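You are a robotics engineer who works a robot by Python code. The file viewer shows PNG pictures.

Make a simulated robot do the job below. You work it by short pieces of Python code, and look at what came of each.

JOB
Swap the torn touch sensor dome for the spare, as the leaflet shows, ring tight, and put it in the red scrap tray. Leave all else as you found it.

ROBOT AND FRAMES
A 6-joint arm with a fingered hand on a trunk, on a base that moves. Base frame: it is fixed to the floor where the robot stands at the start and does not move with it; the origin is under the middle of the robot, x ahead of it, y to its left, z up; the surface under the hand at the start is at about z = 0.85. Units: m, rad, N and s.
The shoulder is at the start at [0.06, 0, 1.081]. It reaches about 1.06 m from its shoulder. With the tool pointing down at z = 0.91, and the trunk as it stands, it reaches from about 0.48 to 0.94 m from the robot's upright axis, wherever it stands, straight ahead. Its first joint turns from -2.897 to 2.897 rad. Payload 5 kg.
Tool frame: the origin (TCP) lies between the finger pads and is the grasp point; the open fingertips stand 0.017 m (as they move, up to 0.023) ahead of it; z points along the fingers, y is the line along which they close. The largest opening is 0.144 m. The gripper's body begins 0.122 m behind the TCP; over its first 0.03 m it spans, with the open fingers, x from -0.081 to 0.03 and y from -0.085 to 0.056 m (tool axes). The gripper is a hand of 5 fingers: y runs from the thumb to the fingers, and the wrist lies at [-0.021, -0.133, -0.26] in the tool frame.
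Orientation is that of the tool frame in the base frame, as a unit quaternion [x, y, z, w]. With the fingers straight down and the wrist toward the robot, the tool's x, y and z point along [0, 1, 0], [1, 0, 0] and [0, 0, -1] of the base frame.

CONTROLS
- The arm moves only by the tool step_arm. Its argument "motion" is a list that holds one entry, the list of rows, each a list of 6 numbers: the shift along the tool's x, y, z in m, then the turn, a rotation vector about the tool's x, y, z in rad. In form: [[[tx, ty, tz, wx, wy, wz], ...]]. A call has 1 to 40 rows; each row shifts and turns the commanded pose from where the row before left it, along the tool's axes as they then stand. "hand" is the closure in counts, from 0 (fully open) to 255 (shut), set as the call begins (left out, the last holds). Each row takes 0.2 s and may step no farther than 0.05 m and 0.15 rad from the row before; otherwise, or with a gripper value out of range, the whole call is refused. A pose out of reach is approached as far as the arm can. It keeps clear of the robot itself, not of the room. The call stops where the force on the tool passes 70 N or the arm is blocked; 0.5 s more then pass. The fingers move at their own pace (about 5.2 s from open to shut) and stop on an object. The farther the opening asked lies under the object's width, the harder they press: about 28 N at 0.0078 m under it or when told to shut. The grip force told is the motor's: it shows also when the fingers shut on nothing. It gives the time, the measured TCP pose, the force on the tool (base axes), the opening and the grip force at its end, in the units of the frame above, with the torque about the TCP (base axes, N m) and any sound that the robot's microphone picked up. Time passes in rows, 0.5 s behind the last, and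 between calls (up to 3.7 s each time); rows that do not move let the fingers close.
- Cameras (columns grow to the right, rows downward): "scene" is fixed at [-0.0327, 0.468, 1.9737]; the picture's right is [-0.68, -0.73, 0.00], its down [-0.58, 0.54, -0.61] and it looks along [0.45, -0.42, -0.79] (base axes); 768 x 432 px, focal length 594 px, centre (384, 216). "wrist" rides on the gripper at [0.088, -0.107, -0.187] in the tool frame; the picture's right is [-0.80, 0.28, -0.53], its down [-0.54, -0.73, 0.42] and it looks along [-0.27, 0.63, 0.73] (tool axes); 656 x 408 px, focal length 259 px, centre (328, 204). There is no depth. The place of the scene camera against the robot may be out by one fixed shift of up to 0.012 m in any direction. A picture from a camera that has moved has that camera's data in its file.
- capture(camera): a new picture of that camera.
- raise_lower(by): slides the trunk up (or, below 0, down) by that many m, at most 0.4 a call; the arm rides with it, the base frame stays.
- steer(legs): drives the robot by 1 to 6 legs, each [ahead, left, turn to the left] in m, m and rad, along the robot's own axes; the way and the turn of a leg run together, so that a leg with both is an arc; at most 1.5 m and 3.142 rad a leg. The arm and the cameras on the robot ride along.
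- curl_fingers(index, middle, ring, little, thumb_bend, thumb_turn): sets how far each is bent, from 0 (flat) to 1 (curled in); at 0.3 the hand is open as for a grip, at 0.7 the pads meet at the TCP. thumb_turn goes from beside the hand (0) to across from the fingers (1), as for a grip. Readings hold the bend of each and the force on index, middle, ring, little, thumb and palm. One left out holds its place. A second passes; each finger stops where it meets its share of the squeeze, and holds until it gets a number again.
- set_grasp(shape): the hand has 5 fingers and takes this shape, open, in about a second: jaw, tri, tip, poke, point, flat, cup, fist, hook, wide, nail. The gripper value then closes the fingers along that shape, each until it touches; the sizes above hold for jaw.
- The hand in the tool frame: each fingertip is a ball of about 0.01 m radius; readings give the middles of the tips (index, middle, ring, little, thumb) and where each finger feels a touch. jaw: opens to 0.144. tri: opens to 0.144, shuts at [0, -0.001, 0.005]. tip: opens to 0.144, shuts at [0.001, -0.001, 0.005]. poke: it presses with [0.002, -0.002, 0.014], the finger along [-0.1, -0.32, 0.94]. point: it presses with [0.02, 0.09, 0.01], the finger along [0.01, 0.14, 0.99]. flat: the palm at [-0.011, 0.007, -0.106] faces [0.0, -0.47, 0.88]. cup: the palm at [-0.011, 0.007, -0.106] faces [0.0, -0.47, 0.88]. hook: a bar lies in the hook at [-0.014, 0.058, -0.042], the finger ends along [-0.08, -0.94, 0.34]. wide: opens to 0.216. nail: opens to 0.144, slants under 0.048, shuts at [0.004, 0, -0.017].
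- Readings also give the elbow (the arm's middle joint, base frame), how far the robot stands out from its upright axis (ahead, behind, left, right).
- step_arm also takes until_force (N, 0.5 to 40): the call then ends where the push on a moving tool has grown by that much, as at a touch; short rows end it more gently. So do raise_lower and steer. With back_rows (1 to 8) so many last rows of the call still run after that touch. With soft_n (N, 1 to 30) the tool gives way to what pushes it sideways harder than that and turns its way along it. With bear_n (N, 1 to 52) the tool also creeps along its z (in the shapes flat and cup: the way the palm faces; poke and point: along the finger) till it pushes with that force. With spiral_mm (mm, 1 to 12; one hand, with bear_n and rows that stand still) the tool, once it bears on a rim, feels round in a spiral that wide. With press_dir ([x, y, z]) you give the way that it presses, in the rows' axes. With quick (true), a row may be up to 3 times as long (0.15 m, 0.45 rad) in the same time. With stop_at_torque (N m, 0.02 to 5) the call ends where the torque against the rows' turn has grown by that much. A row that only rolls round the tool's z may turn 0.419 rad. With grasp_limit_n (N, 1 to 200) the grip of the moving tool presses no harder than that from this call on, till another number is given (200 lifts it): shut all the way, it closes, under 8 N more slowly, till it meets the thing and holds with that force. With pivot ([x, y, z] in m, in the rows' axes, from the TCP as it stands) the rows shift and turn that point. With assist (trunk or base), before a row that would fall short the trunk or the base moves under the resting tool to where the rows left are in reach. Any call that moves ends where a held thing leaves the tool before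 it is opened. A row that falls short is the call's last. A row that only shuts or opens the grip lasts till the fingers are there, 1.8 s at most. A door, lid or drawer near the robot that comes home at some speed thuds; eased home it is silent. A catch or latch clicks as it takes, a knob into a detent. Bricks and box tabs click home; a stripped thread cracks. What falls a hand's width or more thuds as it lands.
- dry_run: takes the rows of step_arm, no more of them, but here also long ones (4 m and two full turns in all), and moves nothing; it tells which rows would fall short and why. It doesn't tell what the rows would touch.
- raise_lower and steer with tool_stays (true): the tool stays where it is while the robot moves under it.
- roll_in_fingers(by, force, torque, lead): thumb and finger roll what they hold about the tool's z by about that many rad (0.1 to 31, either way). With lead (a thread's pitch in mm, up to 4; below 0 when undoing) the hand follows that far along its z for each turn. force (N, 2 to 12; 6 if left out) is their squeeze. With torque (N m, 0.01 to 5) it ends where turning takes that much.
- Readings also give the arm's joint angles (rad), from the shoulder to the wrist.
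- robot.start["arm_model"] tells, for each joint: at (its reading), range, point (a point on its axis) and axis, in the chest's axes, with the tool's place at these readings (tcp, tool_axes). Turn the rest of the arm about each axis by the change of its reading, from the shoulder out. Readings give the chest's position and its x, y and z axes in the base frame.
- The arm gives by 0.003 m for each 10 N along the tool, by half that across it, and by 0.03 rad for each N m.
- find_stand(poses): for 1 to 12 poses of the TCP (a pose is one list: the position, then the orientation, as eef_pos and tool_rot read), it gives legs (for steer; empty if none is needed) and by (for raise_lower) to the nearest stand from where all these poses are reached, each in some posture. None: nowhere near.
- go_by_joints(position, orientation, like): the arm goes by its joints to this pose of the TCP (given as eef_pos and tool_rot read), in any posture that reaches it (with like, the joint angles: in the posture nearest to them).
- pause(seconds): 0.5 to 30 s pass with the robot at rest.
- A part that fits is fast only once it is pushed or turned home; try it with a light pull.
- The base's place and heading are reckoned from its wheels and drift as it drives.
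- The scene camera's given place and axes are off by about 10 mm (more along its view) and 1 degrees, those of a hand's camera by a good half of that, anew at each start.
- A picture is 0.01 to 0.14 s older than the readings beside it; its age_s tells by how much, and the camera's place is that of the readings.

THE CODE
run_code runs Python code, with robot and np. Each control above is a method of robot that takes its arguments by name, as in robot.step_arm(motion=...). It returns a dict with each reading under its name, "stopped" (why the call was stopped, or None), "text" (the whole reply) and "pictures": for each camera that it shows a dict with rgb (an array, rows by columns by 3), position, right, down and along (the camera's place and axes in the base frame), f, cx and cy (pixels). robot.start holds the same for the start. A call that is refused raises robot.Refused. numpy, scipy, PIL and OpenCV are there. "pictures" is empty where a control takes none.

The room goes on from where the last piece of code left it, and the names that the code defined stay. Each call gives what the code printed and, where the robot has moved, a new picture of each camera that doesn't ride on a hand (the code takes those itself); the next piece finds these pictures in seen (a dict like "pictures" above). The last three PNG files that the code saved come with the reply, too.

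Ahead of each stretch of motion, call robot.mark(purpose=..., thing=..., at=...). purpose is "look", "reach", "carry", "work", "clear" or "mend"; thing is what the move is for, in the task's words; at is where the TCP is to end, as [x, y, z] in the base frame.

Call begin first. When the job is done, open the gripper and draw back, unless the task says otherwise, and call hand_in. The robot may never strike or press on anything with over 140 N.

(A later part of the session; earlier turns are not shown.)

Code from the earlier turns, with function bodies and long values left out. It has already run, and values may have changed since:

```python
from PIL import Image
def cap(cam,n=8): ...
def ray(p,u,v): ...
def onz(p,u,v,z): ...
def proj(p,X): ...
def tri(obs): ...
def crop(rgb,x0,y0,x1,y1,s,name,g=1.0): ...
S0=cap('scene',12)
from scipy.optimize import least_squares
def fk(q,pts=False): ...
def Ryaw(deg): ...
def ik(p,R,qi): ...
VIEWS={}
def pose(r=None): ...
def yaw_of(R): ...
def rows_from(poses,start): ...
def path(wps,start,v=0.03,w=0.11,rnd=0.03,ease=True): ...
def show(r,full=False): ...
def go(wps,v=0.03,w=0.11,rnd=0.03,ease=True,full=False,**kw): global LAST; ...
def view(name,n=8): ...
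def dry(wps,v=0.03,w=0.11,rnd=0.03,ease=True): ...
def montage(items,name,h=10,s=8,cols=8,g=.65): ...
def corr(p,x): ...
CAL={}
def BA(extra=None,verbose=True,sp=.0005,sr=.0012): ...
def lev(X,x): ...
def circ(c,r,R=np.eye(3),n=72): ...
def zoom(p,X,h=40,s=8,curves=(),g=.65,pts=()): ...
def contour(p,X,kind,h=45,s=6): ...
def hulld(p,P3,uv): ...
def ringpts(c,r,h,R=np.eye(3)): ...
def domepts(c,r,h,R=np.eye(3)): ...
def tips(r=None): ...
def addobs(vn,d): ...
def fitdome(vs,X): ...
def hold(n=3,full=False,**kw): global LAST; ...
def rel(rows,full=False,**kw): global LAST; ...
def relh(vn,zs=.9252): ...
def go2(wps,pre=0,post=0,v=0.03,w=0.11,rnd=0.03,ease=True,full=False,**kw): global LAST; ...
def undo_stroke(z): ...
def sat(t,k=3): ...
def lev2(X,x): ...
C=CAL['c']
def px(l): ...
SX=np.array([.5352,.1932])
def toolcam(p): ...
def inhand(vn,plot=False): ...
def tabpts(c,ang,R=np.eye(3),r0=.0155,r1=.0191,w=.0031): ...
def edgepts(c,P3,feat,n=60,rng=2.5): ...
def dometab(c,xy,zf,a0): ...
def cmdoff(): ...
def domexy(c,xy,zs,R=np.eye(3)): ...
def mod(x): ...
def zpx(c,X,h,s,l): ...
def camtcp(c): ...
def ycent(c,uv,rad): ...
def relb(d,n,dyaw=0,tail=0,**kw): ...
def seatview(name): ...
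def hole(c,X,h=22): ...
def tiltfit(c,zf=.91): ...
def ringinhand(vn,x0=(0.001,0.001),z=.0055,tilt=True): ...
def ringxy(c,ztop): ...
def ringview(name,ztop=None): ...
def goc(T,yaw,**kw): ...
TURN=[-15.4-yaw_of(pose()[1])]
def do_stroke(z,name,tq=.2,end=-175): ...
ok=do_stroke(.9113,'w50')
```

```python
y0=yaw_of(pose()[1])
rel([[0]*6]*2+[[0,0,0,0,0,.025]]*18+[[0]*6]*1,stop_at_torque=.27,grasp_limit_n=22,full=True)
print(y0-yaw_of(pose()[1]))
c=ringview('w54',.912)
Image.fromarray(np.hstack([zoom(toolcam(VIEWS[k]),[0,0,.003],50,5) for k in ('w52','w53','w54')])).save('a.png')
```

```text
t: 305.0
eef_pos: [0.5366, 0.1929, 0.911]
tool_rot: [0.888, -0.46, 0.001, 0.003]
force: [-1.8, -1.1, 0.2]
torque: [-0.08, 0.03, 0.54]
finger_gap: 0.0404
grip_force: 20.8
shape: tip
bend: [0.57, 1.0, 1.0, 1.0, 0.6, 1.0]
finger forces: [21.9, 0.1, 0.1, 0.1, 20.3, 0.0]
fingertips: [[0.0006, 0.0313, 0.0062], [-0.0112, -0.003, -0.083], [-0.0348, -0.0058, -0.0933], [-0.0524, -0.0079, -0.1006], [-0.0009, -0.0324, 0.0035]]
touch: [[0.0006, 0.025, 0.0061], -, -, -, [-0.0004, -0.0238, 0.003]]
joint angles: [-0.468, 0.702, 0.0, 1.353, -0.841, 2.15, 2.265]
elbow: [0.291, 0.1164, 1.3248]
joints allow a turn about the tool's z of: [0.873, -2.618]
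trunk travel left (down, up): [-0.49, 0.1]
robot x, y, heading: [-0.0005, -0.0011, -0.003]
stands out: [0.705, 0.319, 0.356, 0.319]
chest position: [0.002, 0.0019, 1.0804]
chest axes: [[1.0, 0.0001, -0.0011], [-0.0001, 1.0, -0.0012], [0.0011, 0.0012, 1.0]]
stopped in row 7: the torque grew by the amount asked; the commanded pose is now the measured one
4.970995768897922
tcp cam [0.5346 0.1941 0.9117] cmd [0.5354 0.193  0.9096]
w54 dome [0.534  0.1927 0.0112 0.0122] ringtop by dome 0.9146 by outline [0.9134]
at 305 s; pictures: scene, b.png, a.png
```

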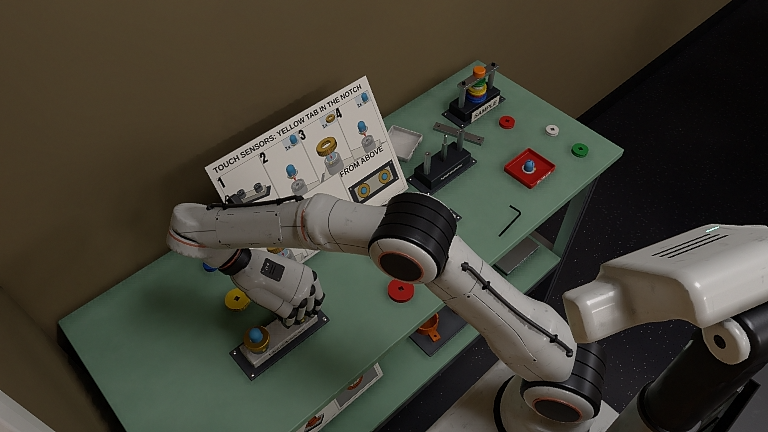

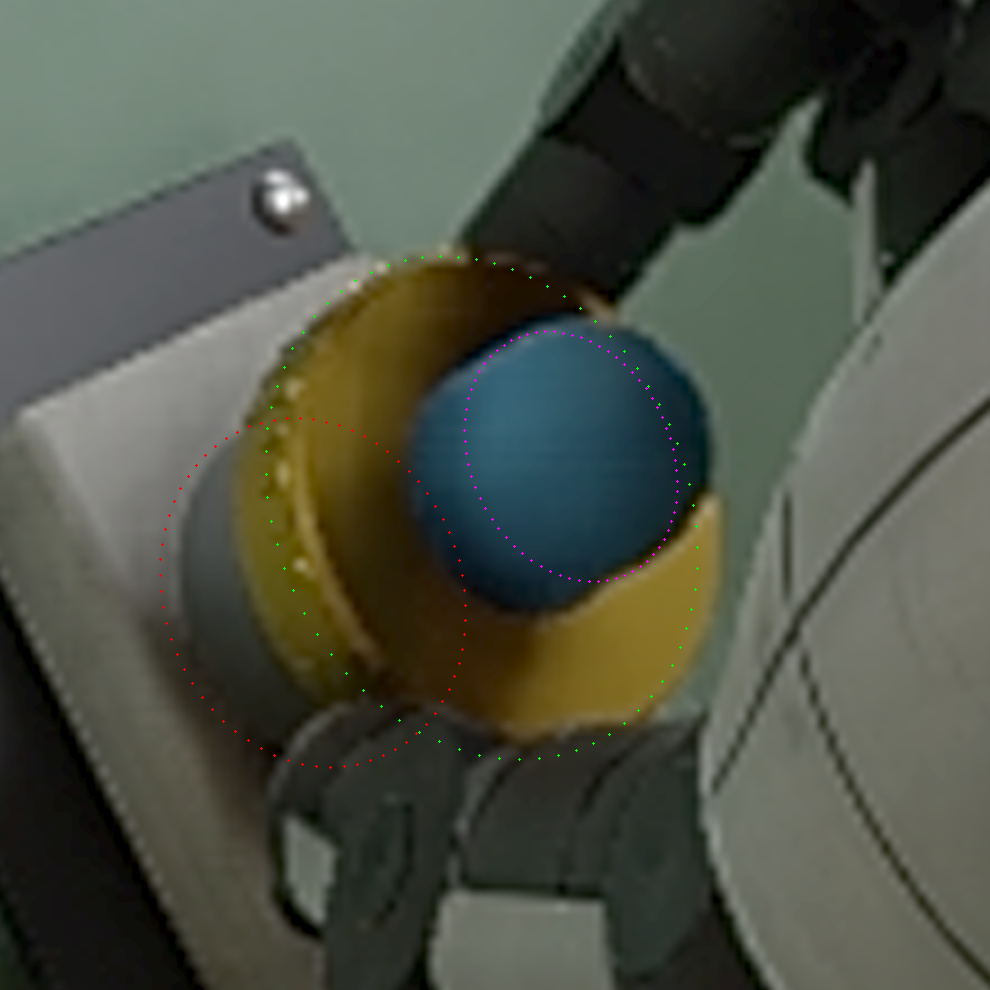

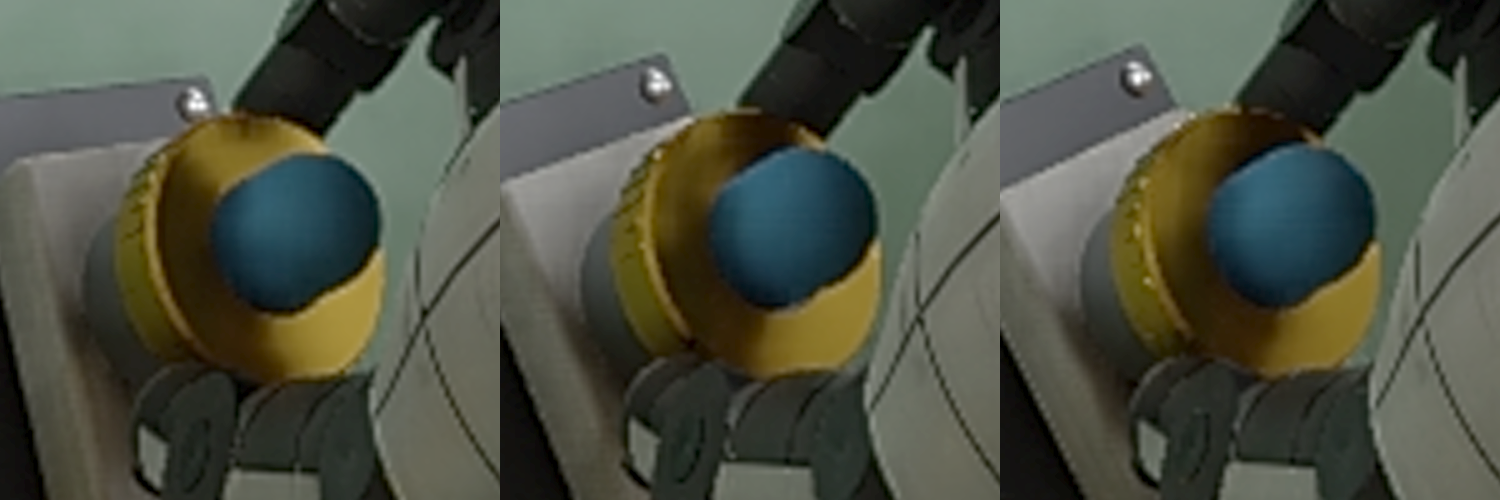

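```python
END=[.51,.07,1.03]
robot.mark(purpose='clear',thing='ring',at=END)
p,R=pose()
wps=[([p[0],p[1],.975],-140),(END,-20)]
d=dry(wps,v=.025,w=.13,rnd=.02)
if 'every row' in d['text']:
    go2(wps,pre=1,v=.025,w=.13,rnd=.02,hand=115,full=True)
    c=corr(view('w55'),CAL['w'])
    Image.fromarray(np.hstack([zoom(k,[.536,.243,.905],85,4) for k in (C['w2'],c)])).save('a.png')
    SF=cap('scene',12)
    df=np.abs(SF['rgb'].astype(int)-S0['rgb']).max(2)
    Image.fromarray(np.clip(df*5,0,255).astype(np.uint8)).resize((1536,864)).save('b.png')
    Image.fromarray(np.vstack([np.hstack([zoom(k,uv,30,7) for uv in ((290,315),(405,143),(529,168))]) for k in (S0,SF)])).save('c.png')
    for nm,xy in (('new',SX),('other',np.array([.5362,.289]))):
        X=np.array([*xy,.915]);cb_=contour(c,X,'blue',38);cr_=contour(c,X,'brass',38)
        s=least_squares(lambda x:hulld(c,domepts([x[0],x[1],.9258],x[3],x[2]),cb_),[*xy,.011,.0118],loss='cauchy',f_scale=.4,x_scale=.001)
        s2=least_squares(lambda x:hulld(c,ringpts([*s.x[:2],x[0]],.025,.0112),cr_),[.912],loss='cauchy',f_scale=.4,x_scale=.001);print(nm,s.x,s2.x)
```

```text
21 every row is in reach
fingertips at the last pose, as now bent (base frame): [[0.536, 0.06, 1.022], [0.499, 0.06, 1.111], [0.488, 0.039, 1.121], [0.48, 0.024, 1.128], [0.476, 0.081, 1.024]]
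t: 311.8
eef_pos: [0.5065, 0.0697, 1.0283]
tool_rot: [0.824, 0.567, 0.004, 0.001]
force: [-0.4, 0.2, 0.7]
torque: [0.02, 0.01, 0.01]
finger_gap: 0.0799
grip_force: 0.1
shape: tip
bend: [0.47, 0.93, 0.95, 0.96, 0.48, 1.0]
finger forces: [0.0, 0.0, 0.0, 0.0, 0.1, 0.0]
fingertips: [[-0.0004, 0.0495, 0.0057], [-0.0127, -0.0061, -0.0674], [-0.0353, -0.0097, -0.0789], [-0.0525, -0.012, -0.0876], [0.0006, -0.0507, 0.0032]]
joint angles: [-0.3, -0.279, 0.0, 2.304, -0.84, 0.785, 0.876]
elbow: [0.0039, -0.0192, 1.4319]
joints allow a turn about the tool's z of: [3.316, -0.349]
trunk travel left (down, up): [-0.49, 0.1]
robot x, y, heading: [-0.0005, -0.0011, -0.003]
stands out: [0.583, 0.319, 0.319, 0.319]
chest position: [0.0002, 0.0009, 1.082]
chest axes: [[1.0, 0.0, -0.0003], [0.0, 1.0, -0.0006], [0.0003, 0.0006, 1.0]]
new [0.5346 0.1921 0.0128 0.0119] [0.9144]
other [0.5357 0.2882 0.0132 0.0119] [0.9129]
at 312 s; pictures: scene, a.png, b.png, c.png
```

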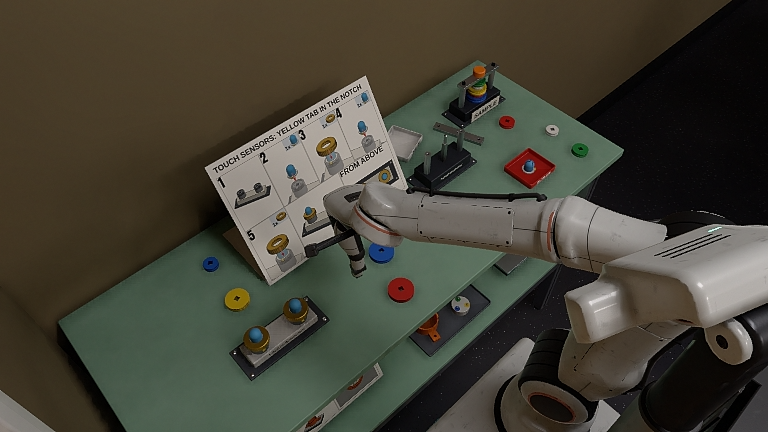

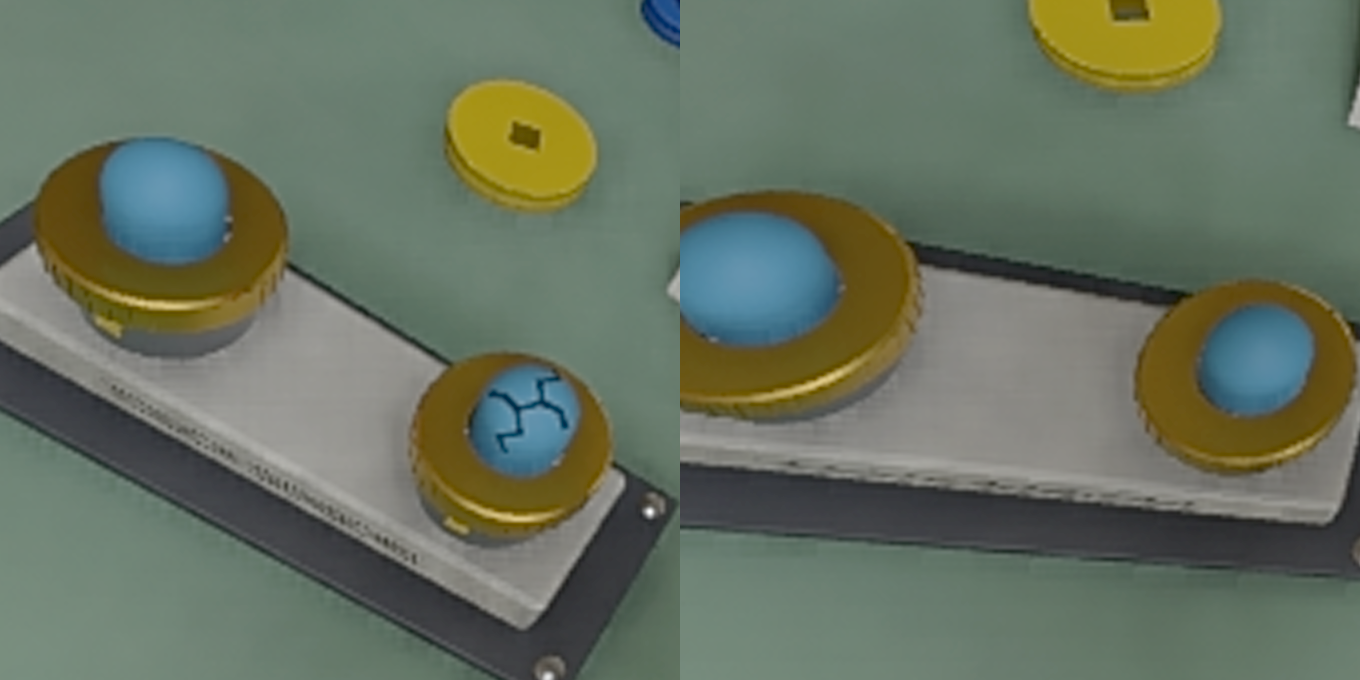

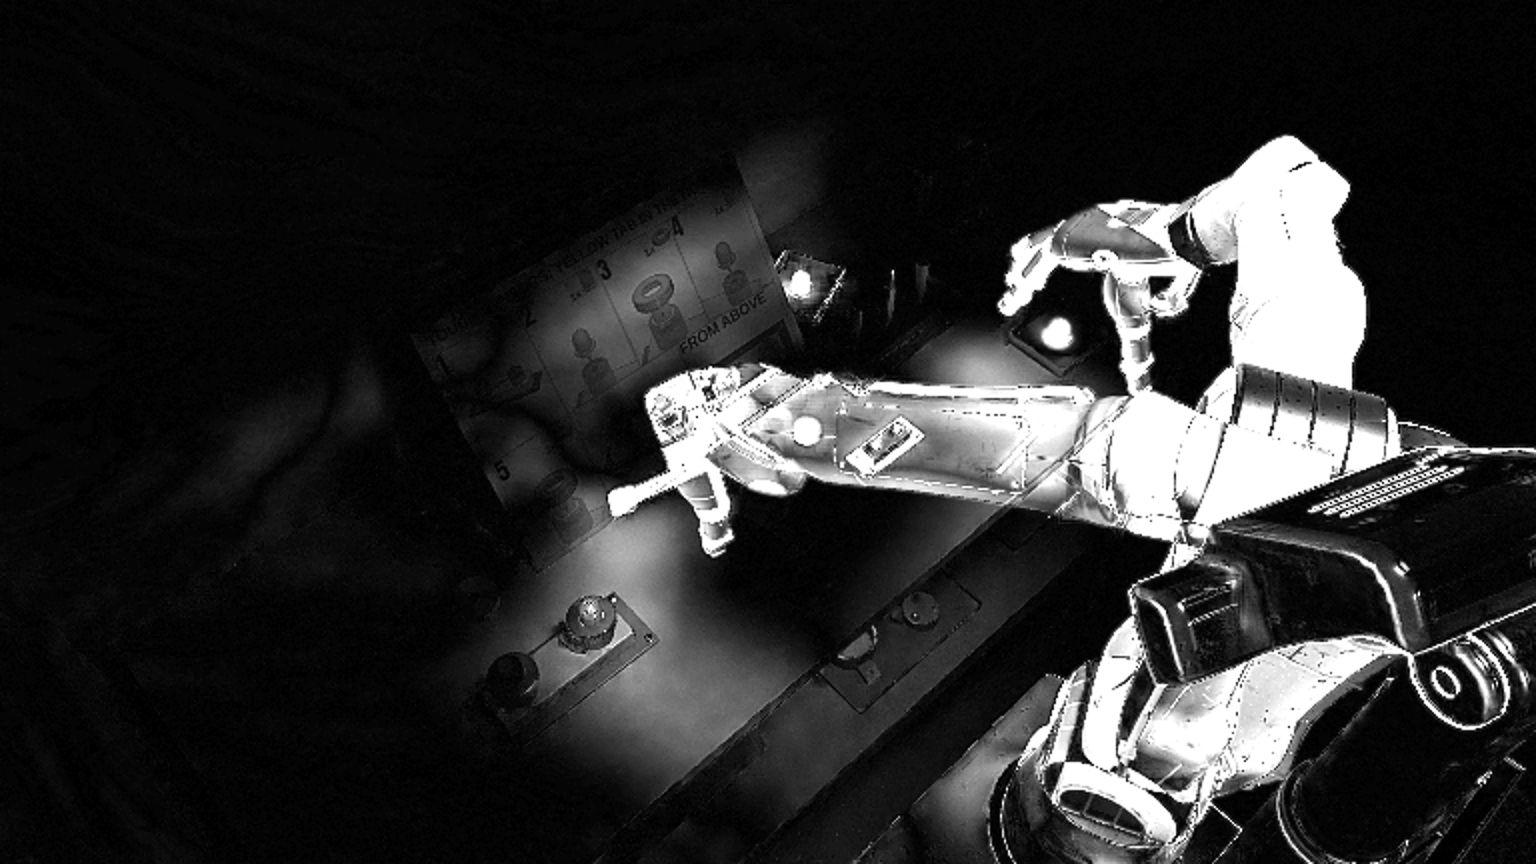

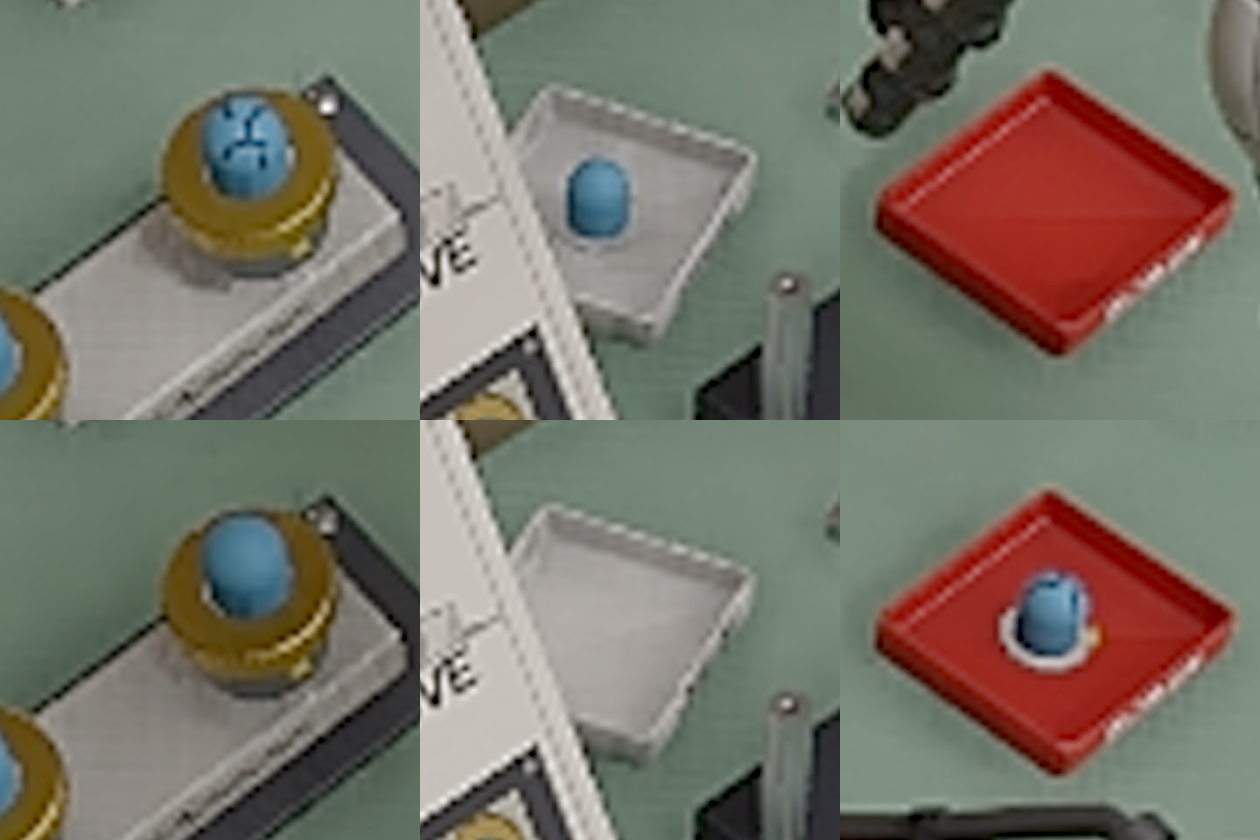

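Request:
hand_in()

```text
Handed in.
```

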